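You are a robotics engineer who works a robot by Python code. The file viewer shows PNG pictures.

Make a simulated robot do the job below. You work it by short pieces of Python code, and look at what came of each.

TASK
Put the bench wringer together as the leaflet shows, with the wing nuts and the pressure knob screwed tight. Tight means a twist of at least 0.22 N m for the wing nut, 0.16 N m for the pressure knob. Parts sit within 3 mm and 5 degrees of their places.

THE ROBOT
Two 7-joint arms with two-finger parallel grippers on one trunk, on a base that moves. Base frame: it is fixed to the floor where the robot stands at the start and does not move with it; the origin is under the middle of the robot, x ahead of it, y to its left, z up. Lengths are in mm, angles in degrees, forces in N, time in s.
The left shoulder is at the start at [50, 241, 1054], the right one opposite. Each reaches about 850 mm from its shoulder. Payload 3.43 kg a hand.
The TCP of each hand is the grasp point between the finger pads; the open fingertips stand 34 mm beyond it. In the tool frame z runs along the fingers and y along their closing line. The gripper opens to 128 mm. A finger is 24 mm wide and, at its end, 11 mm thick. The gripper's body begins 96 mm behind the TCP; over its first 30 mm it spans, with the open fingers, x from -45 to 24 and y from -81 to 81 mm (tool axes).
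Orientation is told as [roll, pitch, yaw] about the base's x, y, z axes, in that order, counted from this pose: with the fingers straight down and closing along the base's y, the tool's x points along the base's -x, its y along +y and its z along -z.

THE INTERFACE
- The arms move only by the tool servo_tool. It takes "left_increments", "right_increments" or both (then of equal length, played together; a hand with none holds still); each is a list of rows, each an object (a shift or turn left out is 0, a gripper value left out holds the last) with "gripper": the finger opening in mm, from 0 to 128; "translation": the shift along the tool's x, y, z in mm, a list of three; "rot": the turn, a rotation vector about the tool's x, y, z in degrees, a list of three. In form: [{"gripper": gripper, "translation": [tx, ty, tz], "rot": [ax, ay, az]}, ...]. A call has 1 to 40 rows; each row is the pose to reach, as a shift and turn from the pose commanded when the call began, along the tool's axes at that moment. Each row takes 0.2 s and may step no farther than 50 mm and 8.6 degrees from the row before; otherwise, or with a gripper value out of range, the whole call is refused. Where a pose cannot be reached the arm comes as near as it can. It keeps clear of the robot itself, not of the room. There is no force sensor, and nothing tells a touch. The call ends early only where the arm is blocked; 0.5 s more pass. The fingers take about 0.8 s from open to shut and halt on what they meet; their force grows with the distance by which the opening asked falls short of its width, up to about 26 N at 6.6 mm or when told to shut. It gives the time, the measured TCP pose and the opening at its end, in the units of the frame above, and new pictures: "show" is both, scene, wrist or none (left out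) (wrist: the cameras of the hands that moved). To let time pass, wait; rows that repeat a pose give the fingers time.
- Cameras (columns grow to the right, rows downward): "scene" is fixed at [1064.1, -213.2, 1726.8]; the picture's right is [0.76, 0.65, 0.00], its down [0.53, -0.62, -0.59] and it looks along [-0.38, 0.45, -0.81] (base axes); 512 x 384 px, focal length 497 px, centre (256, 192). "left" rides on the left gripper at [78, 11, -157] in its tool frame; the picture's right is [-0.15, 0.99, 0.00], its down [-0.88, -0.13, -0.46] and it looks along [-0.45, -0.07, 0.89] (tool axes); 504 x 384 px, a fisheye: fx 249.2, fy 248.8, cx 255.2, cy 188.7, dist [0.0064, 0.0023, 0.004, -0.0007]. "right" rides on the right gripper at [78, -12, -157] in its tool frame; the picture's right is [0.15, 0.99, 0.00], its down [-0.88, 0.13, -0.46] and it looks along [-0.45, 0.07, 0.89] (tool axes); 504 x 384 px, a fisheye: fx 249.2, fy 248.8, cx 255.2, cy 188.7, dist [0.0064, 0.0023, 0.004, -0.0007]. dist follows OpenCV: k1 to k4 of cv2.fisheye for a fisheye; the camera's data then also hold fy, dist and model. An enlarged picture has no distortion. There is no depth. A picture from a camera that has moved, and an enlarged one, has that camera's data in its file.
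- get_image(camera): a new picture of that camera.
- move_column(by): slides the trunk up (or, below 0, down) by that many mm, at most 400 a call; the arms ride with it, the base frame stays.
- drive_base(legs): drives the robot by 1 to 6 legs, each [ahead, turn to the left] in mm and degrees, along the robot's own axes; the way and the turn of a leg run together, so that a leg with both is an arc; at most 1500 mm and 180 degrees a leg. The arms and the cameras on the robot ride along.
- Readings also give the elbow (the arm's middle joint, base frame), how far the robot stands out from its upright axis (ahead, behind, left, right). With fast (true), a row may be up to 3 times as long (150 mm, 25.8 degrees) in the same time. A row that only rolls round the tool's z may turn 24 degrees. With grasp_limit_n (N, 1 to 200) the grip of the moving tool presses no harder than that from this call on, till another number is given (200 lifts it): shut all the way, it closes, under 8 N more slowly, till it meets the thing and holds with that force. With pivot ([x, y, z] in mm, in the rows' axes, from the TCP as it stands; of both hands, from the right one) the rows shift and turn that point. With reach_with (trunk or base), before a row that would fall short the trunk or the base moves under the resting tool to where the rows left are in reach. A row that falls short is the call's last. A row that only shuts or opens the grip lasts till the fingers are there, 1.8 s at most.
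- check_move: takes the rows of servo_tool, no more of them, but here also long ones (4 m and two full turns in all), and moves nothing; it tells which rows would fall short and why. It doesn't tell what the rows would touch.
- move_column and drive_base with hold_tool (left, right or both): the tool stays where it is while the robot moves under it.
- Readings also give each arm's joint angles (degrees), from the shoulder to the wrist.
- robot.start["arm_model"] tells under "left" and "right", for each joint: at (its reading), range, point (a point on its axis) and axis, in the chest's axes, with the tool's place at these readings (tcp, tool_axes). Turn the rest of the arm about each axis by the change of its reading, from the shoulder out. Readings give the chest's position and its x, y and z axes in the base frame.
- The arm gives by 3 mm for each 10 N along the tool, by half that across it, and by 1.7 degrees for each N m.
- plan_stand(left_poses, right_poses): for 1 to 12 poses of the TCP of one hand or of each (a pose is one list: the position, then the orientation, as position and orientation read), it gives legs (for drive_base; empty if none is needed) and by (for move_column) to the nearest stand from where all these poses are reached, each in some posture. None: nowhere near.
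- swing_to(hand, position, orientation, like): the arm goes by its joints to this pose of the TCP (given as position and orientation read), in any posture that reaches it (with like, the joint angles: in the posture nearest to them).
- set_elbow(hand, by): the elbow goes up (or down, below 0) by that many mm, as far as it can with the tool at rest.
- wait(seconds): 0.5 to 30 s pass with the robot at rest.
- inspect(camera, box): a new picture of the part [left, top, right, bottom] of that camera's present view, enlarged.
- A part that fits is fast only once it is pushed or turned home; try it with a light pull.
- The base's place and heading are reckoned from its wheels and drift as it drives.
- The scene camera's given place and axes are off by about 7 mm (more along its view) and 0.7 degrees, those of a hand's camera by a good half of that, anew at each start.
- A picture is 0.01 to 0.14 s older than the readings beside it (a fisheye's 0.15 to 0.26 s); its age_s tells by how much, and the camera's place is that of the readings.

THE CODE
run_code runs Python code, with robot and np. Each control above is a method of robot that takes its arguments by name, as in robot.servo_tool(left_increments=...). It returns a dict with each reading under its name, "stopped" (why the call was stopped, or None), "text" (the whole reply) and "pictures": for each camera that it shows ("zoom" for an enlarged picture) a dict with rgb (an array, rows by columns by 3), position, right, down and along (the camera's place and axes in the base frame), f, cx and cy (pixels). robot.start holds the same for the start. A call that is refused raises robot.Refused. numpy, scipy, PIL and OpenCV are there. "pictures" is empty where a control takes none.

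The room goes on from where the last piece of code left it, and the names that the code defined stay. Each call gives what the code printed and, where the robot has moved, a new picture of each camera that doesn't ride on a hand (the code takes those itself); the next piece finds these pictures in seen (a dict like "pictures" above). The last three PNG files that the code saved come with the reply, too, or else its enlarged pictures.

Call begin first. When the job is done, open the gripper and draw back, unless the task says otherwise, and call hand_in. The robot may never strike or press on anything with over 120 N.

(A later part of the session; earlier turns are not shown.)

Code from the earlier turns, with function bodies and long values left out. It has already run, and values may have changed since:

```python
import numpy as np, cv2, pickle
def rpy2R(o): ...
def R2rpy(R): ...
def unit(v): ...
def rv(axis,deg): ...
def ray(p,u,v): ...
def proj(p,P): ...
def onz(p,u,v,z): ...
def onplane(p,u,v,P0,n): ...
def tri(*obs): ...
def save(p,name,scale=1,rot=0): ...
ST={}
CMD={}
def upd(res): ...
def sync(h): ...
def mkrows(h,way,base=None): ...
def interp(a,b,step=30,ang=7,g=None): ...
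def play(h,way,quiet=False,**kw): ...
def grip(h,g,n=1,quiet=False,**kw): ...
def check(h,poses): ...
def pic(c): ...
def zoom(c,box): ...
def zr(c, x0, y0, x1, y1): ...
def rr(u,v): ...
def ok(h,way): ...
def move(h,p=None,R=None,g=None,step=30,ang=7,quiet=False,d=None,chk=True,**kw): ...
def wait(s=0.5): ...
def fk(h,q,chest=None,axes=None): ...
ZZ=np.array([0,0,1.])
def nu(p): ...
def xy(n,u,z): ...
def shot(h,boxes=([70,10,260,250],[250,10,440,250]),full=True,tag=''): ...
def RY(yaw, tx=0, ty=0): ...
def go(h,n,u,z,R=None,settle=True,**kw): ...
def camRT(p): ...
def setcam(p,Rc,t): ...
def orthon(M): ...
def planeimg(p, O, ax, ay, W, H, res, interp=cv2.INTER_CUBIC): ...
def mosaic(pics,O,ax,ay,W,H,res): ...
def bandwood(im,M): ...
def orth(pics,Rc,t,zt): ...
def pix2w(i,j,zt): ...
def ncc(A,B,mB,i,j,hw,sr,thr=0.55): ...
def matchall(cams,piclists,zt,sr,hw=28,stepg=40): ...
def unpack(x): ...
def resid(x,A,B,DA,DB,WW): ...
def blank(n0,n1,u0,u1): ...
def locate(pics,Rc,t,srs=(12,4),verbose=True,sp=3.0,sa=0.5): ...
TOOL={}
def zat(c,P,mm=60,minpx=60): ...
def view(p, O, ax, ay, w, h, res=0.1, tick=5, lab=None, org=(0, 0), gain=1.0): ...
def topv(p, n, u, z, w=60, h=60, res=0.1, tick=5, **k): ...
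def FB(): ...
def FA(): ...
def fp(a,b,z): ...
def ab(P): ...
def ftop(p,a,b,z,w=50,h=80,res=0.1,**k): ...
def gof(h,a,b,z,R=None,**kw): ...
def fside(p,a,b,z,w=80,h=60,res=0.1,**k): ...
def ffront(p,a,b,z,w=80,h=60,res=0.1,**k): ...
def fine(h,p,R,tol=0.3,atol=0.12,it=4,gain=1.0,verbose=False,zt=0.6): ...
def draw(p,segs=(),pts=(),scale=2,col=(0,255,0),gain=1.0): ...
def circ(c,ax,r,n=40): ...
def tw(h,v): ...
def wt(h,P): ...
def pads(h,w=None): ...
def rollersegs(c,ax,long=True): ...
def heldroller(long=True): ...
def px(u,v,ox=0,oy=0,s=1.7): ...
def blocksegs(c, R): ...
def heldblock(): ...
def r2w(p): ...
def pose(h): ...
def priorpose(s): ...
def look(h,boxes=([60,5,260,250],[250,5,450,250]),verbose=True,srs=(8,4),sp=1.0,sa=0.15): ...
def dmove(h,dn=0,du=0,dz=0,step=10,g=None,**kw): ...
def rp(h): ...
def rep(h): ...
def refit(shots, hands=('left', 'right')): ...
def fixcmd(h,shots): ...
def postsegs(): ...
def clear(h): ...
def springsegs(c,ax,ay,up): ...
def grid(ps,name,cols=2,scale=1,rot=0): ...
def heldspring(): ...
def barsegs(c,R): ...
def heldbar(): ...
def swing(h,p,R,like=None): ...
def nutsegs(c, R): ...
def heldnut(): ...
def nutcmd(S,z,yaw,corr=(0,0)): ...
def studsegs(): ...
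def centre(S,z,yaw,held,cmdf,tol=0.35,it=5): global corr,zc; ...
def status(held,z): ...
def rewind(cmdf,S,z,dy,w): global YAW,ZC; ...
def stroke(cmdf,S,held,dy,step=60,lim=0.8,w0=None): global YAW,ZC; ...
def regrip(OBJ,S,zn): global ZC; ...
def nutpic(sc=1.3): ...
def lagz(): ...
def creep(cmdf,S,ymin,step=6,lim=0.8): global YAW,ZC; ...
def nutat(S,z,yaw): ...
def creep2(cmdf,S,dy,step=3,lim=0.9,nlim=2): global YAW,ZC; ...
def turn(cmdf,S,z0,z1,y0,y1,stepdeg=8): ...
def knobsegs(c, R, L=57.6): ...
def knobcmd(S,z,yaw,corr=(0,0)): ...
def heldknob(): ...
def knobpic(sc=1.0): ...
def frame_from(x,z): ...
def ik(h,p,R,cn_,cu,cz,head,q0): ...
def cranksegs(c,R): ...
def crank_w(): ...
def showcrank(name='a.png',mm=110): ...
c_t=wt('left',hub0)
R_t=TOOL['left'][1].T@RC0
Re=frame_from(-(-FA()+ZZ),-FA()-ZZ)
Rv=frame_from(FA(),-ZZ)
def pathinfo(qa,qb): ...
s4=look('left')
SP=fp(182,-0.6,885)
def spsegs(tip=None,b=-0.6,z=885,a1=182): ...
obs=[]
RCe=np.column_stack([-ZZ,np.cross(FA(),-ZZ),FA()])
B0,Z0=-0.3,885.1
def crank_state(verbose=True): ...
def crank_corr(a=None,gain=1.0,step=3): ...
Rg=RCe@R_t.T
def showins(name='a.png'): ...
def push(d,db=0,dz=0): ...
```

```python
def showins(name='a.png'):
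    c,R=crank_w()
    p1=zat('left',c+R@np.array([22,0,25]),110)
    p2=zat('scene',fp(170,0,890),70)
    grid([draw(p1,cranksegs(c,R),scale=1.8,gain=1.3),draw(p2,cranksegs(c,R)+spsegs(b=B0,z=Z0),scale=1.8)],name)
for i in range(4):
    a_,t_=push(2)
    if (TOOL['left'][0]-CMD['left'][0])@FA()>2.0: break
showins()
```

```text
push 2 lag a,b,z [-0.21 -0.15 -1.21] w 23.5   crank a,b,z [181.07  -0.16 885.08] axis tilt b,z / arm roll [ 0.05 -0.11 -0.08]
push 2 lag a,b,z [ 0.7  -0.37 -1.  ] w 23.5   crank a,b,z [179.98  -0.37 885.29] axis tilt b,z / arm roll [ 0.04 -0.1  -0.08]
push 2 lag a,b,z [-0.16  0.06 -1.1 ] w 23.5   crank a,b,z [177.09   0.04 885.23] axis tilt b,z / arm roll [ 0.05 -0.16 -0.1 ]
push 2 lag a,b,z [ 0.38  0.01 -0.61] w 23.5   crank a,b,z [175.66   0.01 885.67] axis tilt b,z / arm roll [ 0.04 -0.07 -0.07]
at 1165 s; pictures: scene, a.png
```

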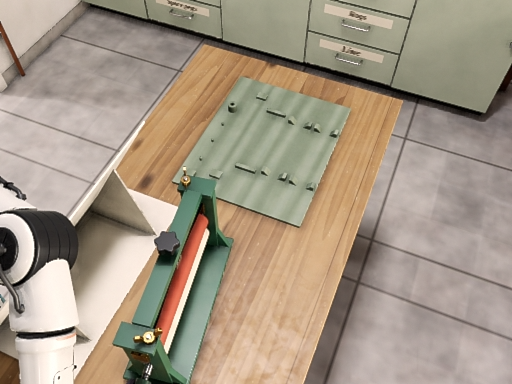

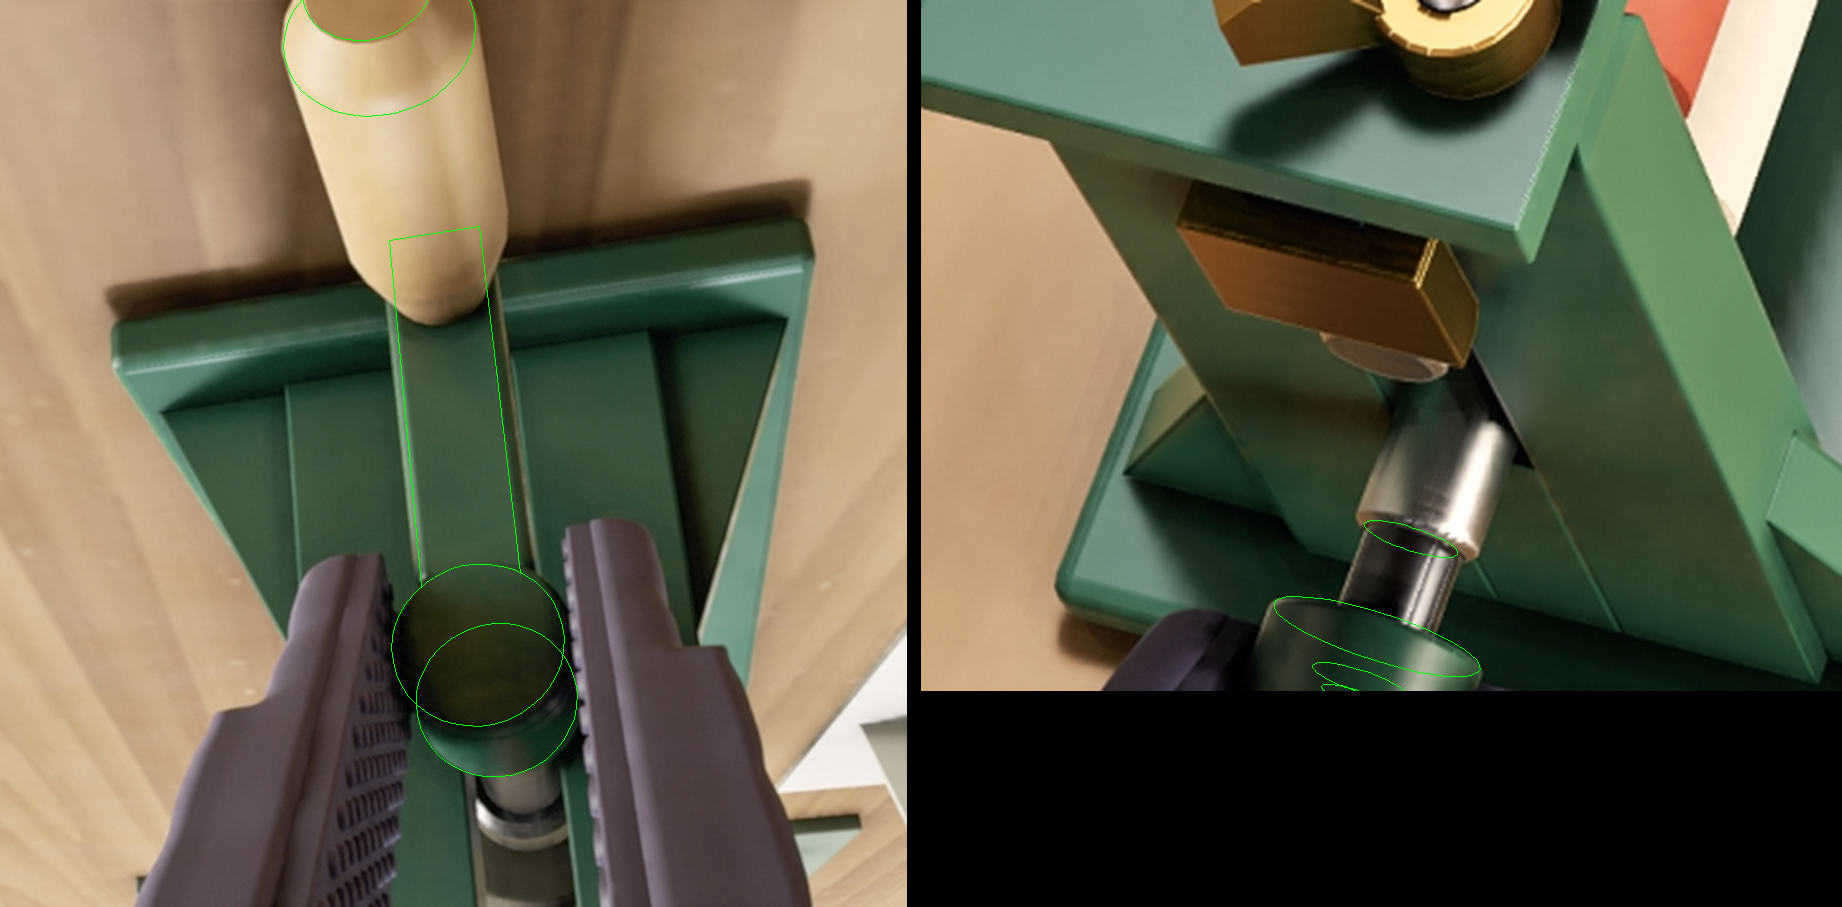

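```python
for i in range(7):
    a_,t_=push(2,dz=-0.15 if i<2 else 0)
    if (TOOL['left'][0]-CMD['left'][0])@FA()>2.2: break
showins()
```

```text
push 2 lag a,b,z [ 0.57 -0.04 -0.56] w 23.5   crank a,b,z [173.84  -0.04 885.58] axis tilt b,z / arm roll [ 0.04 -0.1  -0.09]
push 2 lag a,b,z [ 0.88 -0.06 -0.9 ] w 23.5   crank a,b,z [172.15  -0.01 885.1 ] axis tilt b,z / arm roll [-0.03 -0.11 -0.04]
push 2 lag a,b,z [ 0.83 -0.07 -0.75] w 23.5   crank a,b,z [170.09  -0.05 885.27] axis tilt b,z / arm roll [-0.   -0.14 -0.1 ]
push 2 lag a,b,z [ 1.02 -0.05 -0.32] w 23.5   crank a,b,z [168.3   -0.03 885.64] axis tilt b,z / arm roll [ 0.01 -0.06 -0.06]
push 2 lag a,b,z [ 0.73 -0.07 -0.35] w 23.5   crank a,b,z [166.01  -0.04 885.63] axis tilt b,z / arm roll [-0.01 -0.08 -0.06]
push 2 lag a,b,z [ 1.35 -0.13 -0.44] w 23.5   crank a,b,z [164.67  -0.09 885.45] axis tilt b,z / arm roll [-0.04  0.07 -0.09]
push 2 lag a,b,z [ 3.52  0.29 -0.49] w 23.5   crank a,b,z [164.86   0.31 885.34] axis tilt b,z / arm roll [ 0.04  0.16 -0.03]
at 1170 s; pictures: scene, a.png
```

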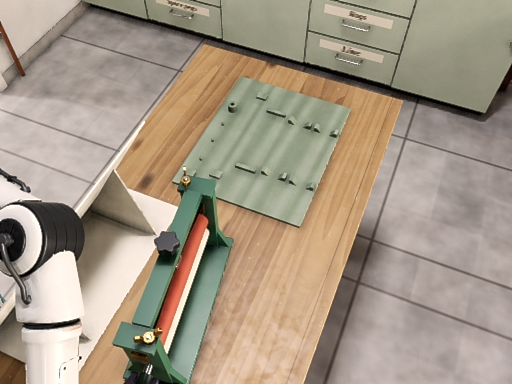

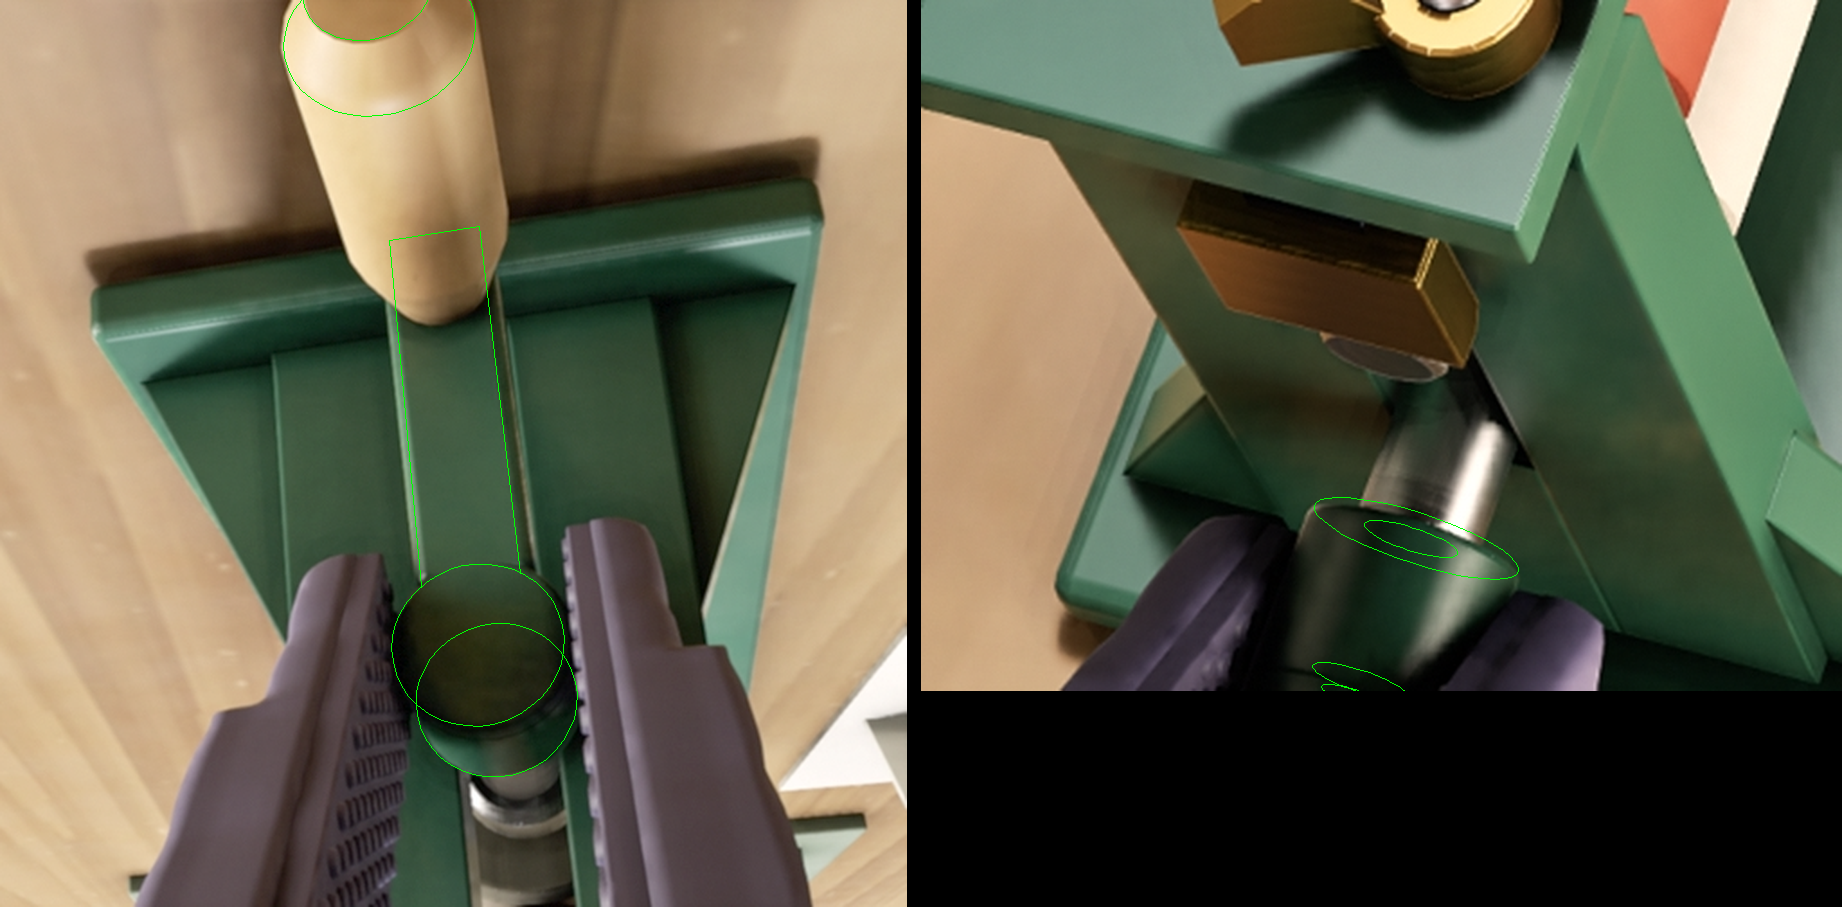

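```python
shots=[zat('scene',fp(170,0,890),70)]
push(1.5); shots.append(zat('scene',fp(170,0,890),70))
push(-4.0); shots.append(zat('scene',fp(170,0,890),70))
push(-1.5); push(-1.5); shots.append(zat('scene',fp(170,0,890),70))
grid([draw(o,[circ(fp(165,B0,Z0),FA(),11.6)],scale=1.8) for o in shots],'a.png')
```

```text
push 1.5 lag a,b,z [ 5.    0.28 -0.49] w 23.5   crank a,b,z [164.85   0.3  885.33] axis tilt b,z / arm roll [ 0.03  0.18 -0.  ]
push -4.0 lag a,b,z [ 0.98  0.31 -0.48] w 23.5   crank a,b,z [164.85   0.33 885.31] axis tilt b,z / arm roll [ 0.03  0.23 -0.02]
push -1.5 lag a,b,z [-0.53  0.32 -0.49] w 23.5   crank a,b,z [164.83   0.33 885.31] axis tilt b,z / arm roll [ 0.02  0.21 -0.04]
push -1.5 lag a,b,z [-2.    0.28 -0.51] w 23.5   crank a,b,z [164.84   0.31 885.33] axis tilt b,z / arm roll [ 0.02  0.15 -0.  ]
at 1172 s; pictures: scene, a.png
```

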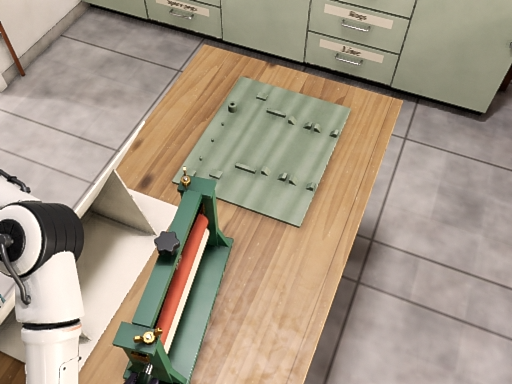

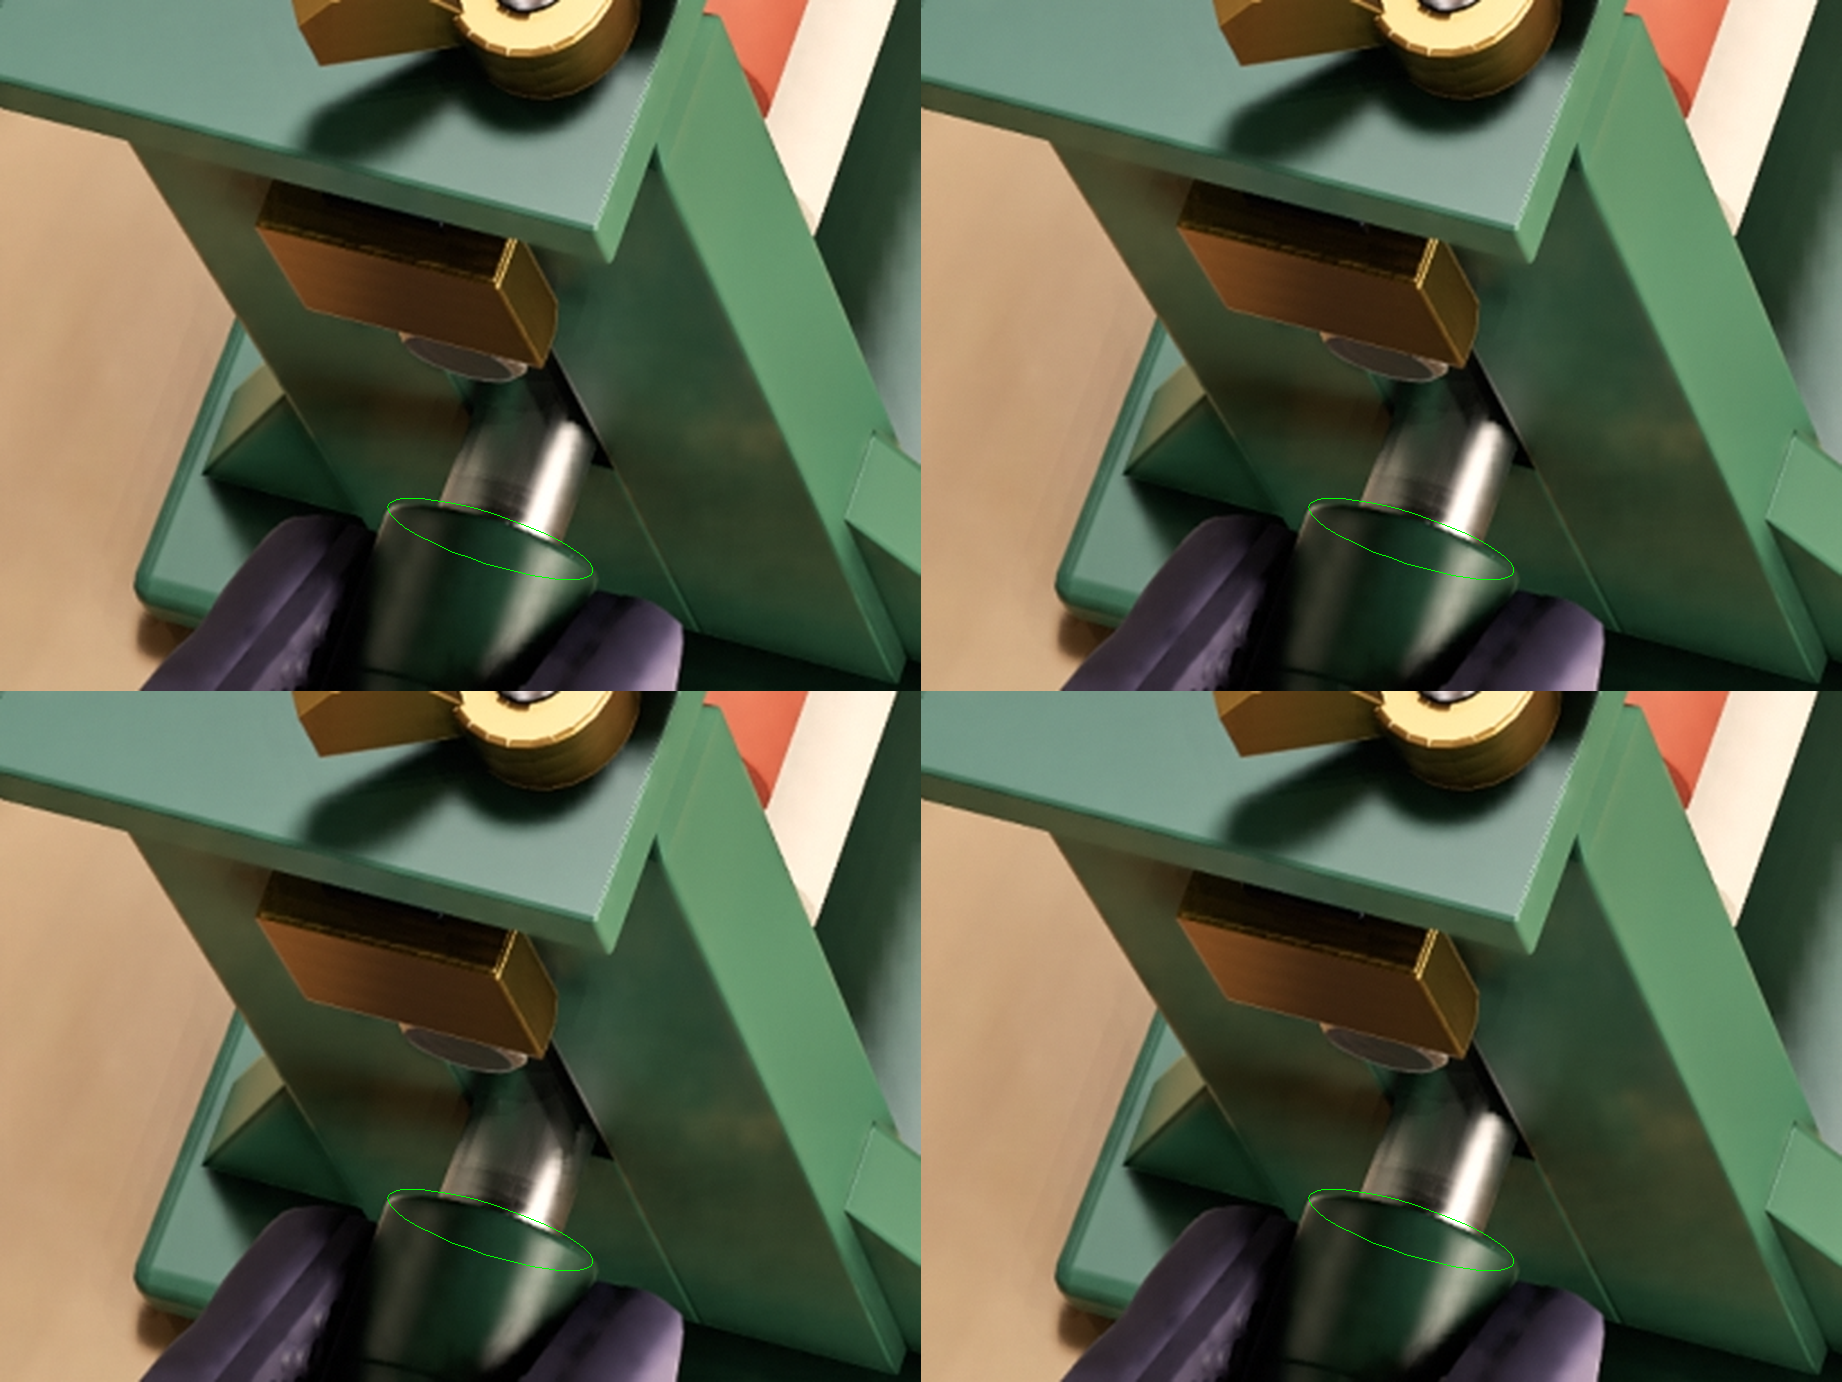

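```python
push(-1.0)
push(3.0); push(3.0); push(-3.0)
showins()
```

```text
push -1.0 lag a,b,z [-2.98  0.3  -0.57] w 23.5   crank a,b,z [164.82   0.34 885.36] axis tilt b,z / arm roll [0.02 0.   0.02]
push 3.0 lag a,b,z [ 0.06  0.29 -0.6 ] w 23.5   crank a,b,z [164.84   0.31 885.4 ] axis tilt b,z / arm roll [ 0.04 -0.11  0.01]
push 3.0 lag a,b,z [ 3.05  0.28 -0.58] w 23.5   crank a,b,z [164.83   0.31 885.4 ] axis tilt b,z / arm roll [ 0.02 -0.07  0.02]
push -3.0 lag a,b,z [ 0.04  0.3  -0.58] w 23.5   crank a,b,z [164.83   0.31 885.39] axis tilt b,z / arm roll [ 0.04 -0.06 -0.01]
at 1174 s; pictures: scene, a.png
```

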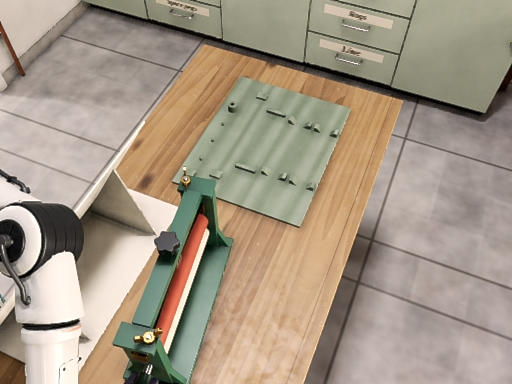

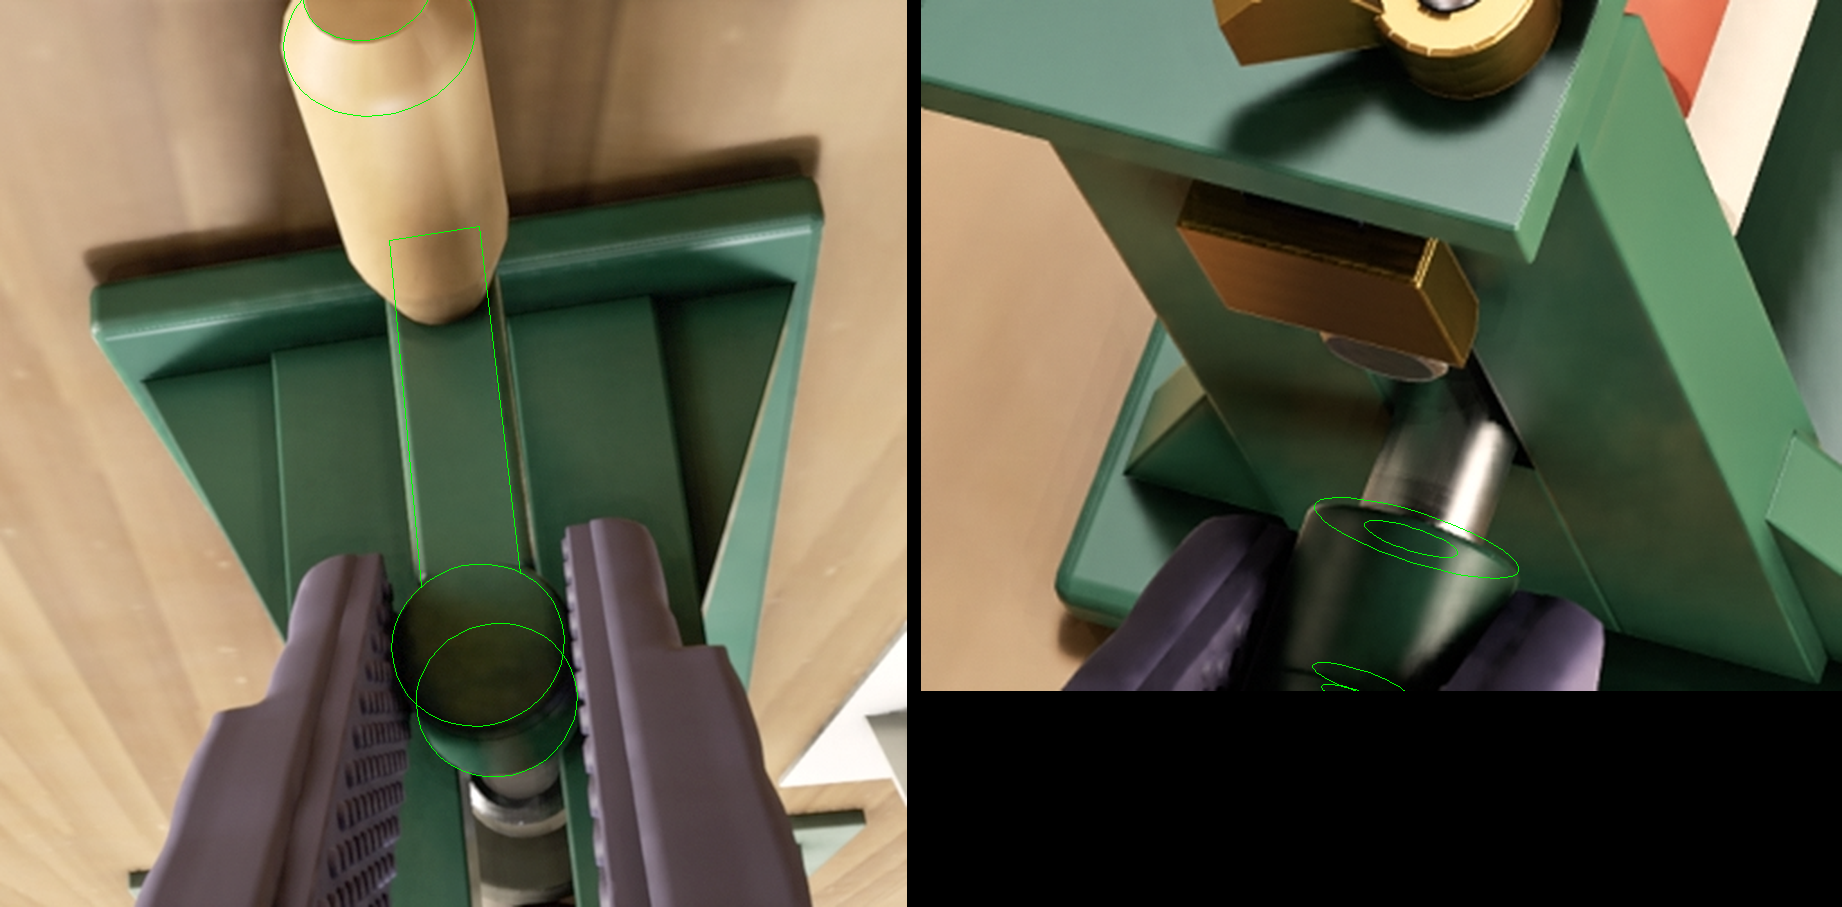

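```python
cF,RF=crank_w()
grip('left',46,n=2)
p,R=CMD['left']; move('left',p-70*R[:,2],R,step=8)
look('left')
p1=zat('left',cF+RF@np.array([25,0,25]),130)
p2=zat('scene',fp(170,0,890),70)
grid([draw(p1,cranksegs(cF,RF),scale=1.8,gain=1.3),draw(p2,cranksegs(cF,RF),scale=1.8)],'a.png')
```

```text
l t 1175.2 nu [ 700.7 -398.3  899.8] rpy [  0.1 -45.  116.2] w 45.6 err [-0.7  0.1 -1.7] [0.1 0.2 0.1] J [  94   20 -130   64  -79  101  -15] elb [ 598. -341. 1223.] cz 1215.5
l t 1177.4 nu [ 707.6 -447.1  950. ] rpy [  0.1 -44.8 116.2] w 45.6 err [-1.5  0.1 -1.1] [-0.1  0.1  0.1] J [  96   13 -127   55  -76  108  -18] elb [ 588. -379. 1235.] cz 1215.5
  located n=240 res=0.24 shift [-0.12  1.43 -0.72] [0.1  0.04 0.07] sd 0.04 0.008
  TOOL left [ 708.15 -446.32  949.65] [  0.15 -44.89 116.2 ] minus cmd [-1.    0.83 -1.41] [-0.04  0.19  0.16]
at 1177 s; pictures: scene, a.png
```

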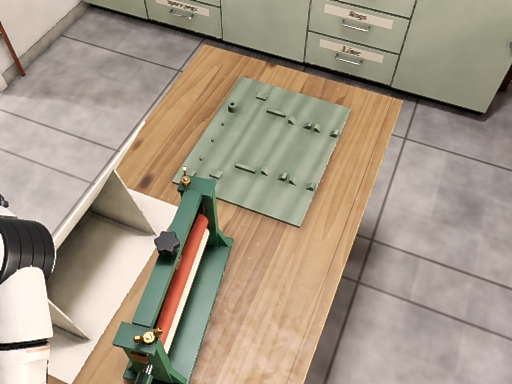

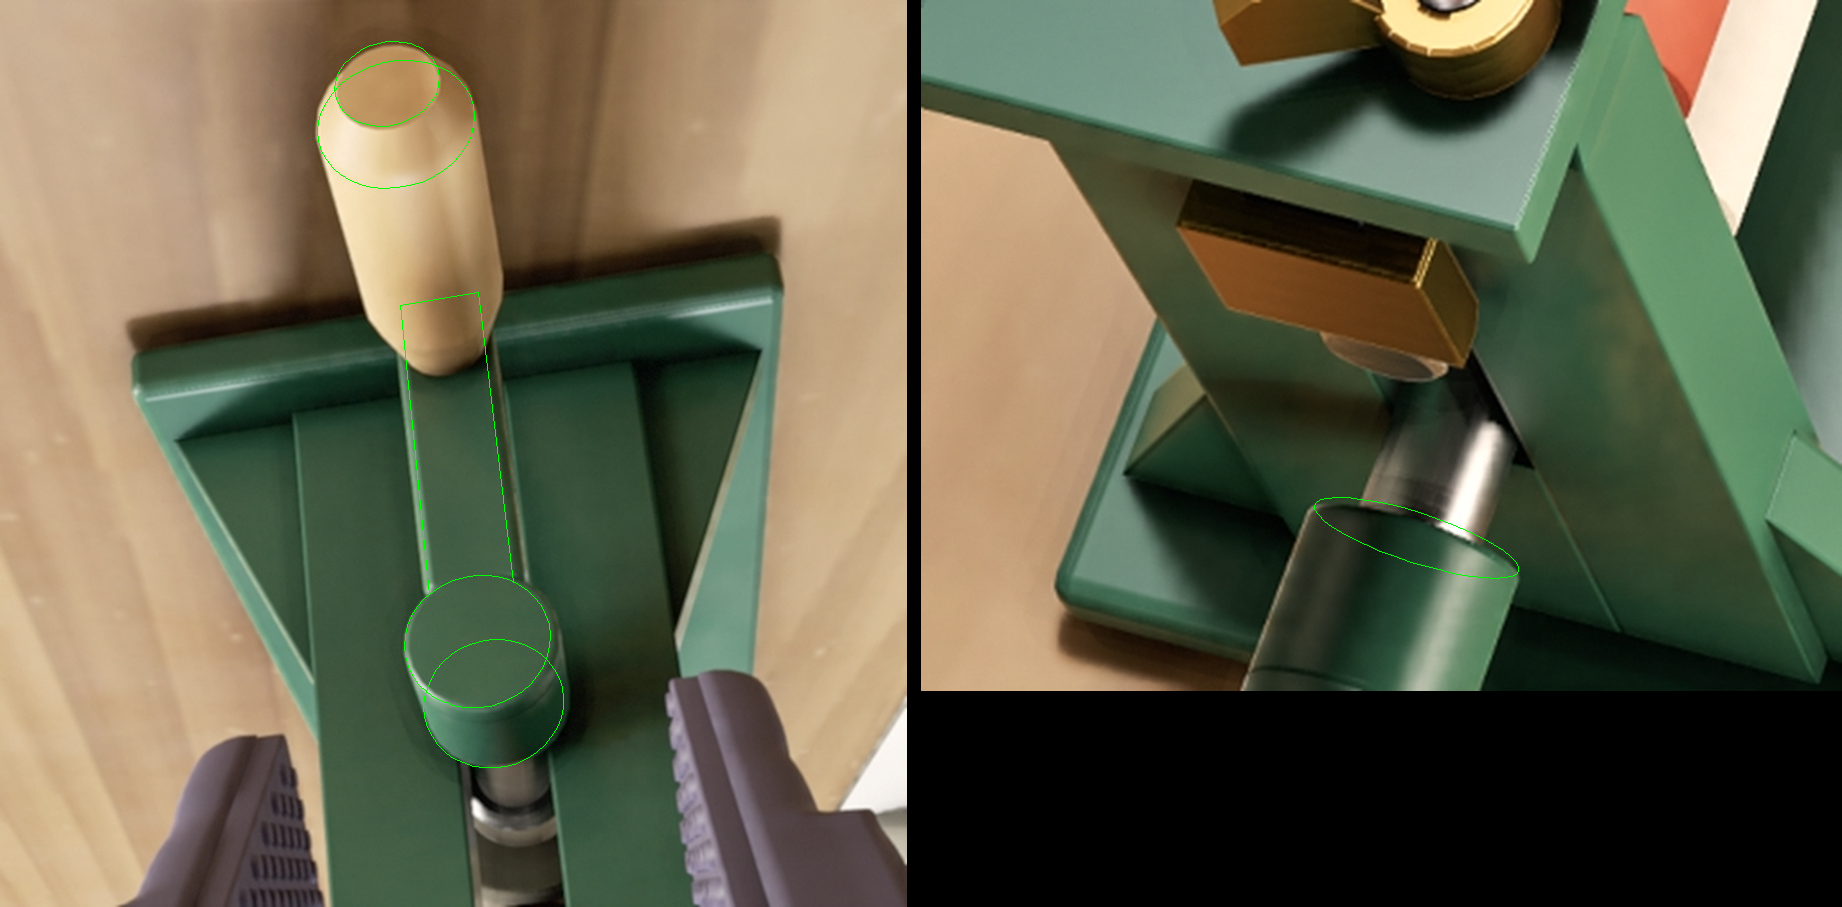

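```python
gof('left',270,0,1060,Re,step=15,ang=4); print(clear('left'))
gof('left',260,0,1160,Rv,step=15,ang=4,g=100); print(clear('left'))
look('left')
pS=zat('scene',fp(0,0,940),420)
pS2=zat('scene',fp(0,0,1000),150)
pR=robot.inspect(camera='right',box=[380,40,504,164])['pictures']['zoom']
pR2=robot.inspect(camera='right',box=[380,110,504,234])['pictures']['zoom']
grid([pS,pS2,pR,pR2],'a.png',scale=1.9)
```

```text
l t 1180.0 nu [ 713.4 -469.3 1059.2] rpy [  0.1 -44.9 116.2] w 45.6 err [ 0.3 -1.1 -0.8] [-0.1  0.1 -0.1] J [ 108    8 -132   51  -68  115  -25] elb [ 569. -396. 1297.] cz 1214.6
208.0
l t 1184.0 nu [ 711.2 -456.7 1157.1] rpy [  0.1   0.3 116.4] w 99.9 err [-0.4  1.7 -2.9] [-0.3  0.   0. ] J [ 130   41 -119   82  -61   94  -19] elb [ 553. -203. 1363.] cz 1215.5
241.0
  located n=447 res=0.25 shift [ 0.08 -0.05 -0.08] [ 0.06  0.02 -0.04] sd 0.08 0.009
  TOOL left [ 711.64 -456.89 1157.66] [  0.17   0.21 116.36] minus cmd [ 0.13  1.49 -2.34] [-0.24  0.13 -0.04]
at 1184 s; pictures: scene, a.png
```

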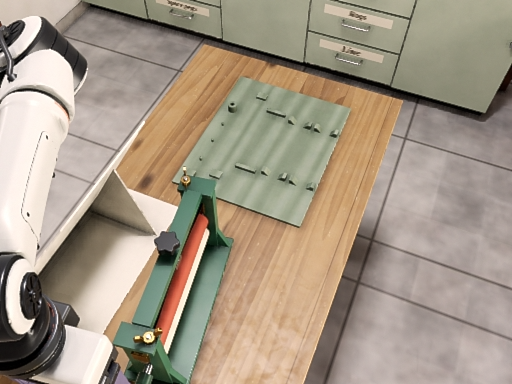

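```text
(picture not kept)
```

```python
pF=robot.inspect(camera='right',box=[425,95,475,145])['pictures']['zoom']
pW=robot.inspect(camera='right',box=[384,128,504,248])['pictures']['zoom']
now=robot.get_image(camera='scene')['pictures']['scene']
st0=robot.start['pictures']['scene']
grid([np.rot90(pF['rgb'],2),np.rot90(pW['rgb'],2),st0,now],'a.png',scale=1.9)
```

```text
at 1184 s; pictures: a.png
```

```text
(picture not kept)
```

```python
wait(3)
pF=robot.inspect(camera='right',box=[443,42,487,86])['pictures']['zoom']
pK=robot.inspect(camera='right',box=[464,160,504,200])['pictures']['zoom']
pN1=zat('scene',fp(145,10,1015),70); pN2=zat('scene',fp(-145,-10,1015),70)
grid([np.rot90(pF['rgb'],2),np.rot90(pK['rgb'],2),pN1,pN2],'a.png',scale=1.9)
```

```text
at 1187 s; pictures: scene, a.png
```

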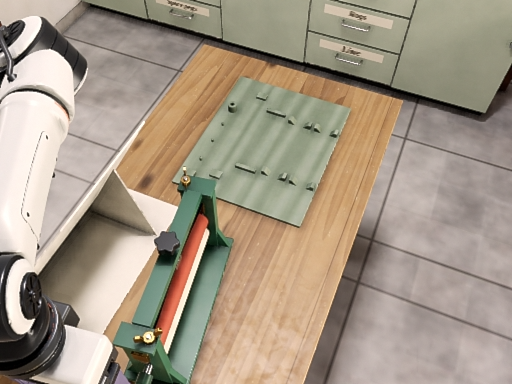

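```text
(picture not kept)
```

Request:
hand_in()

```text
Handed in.
```

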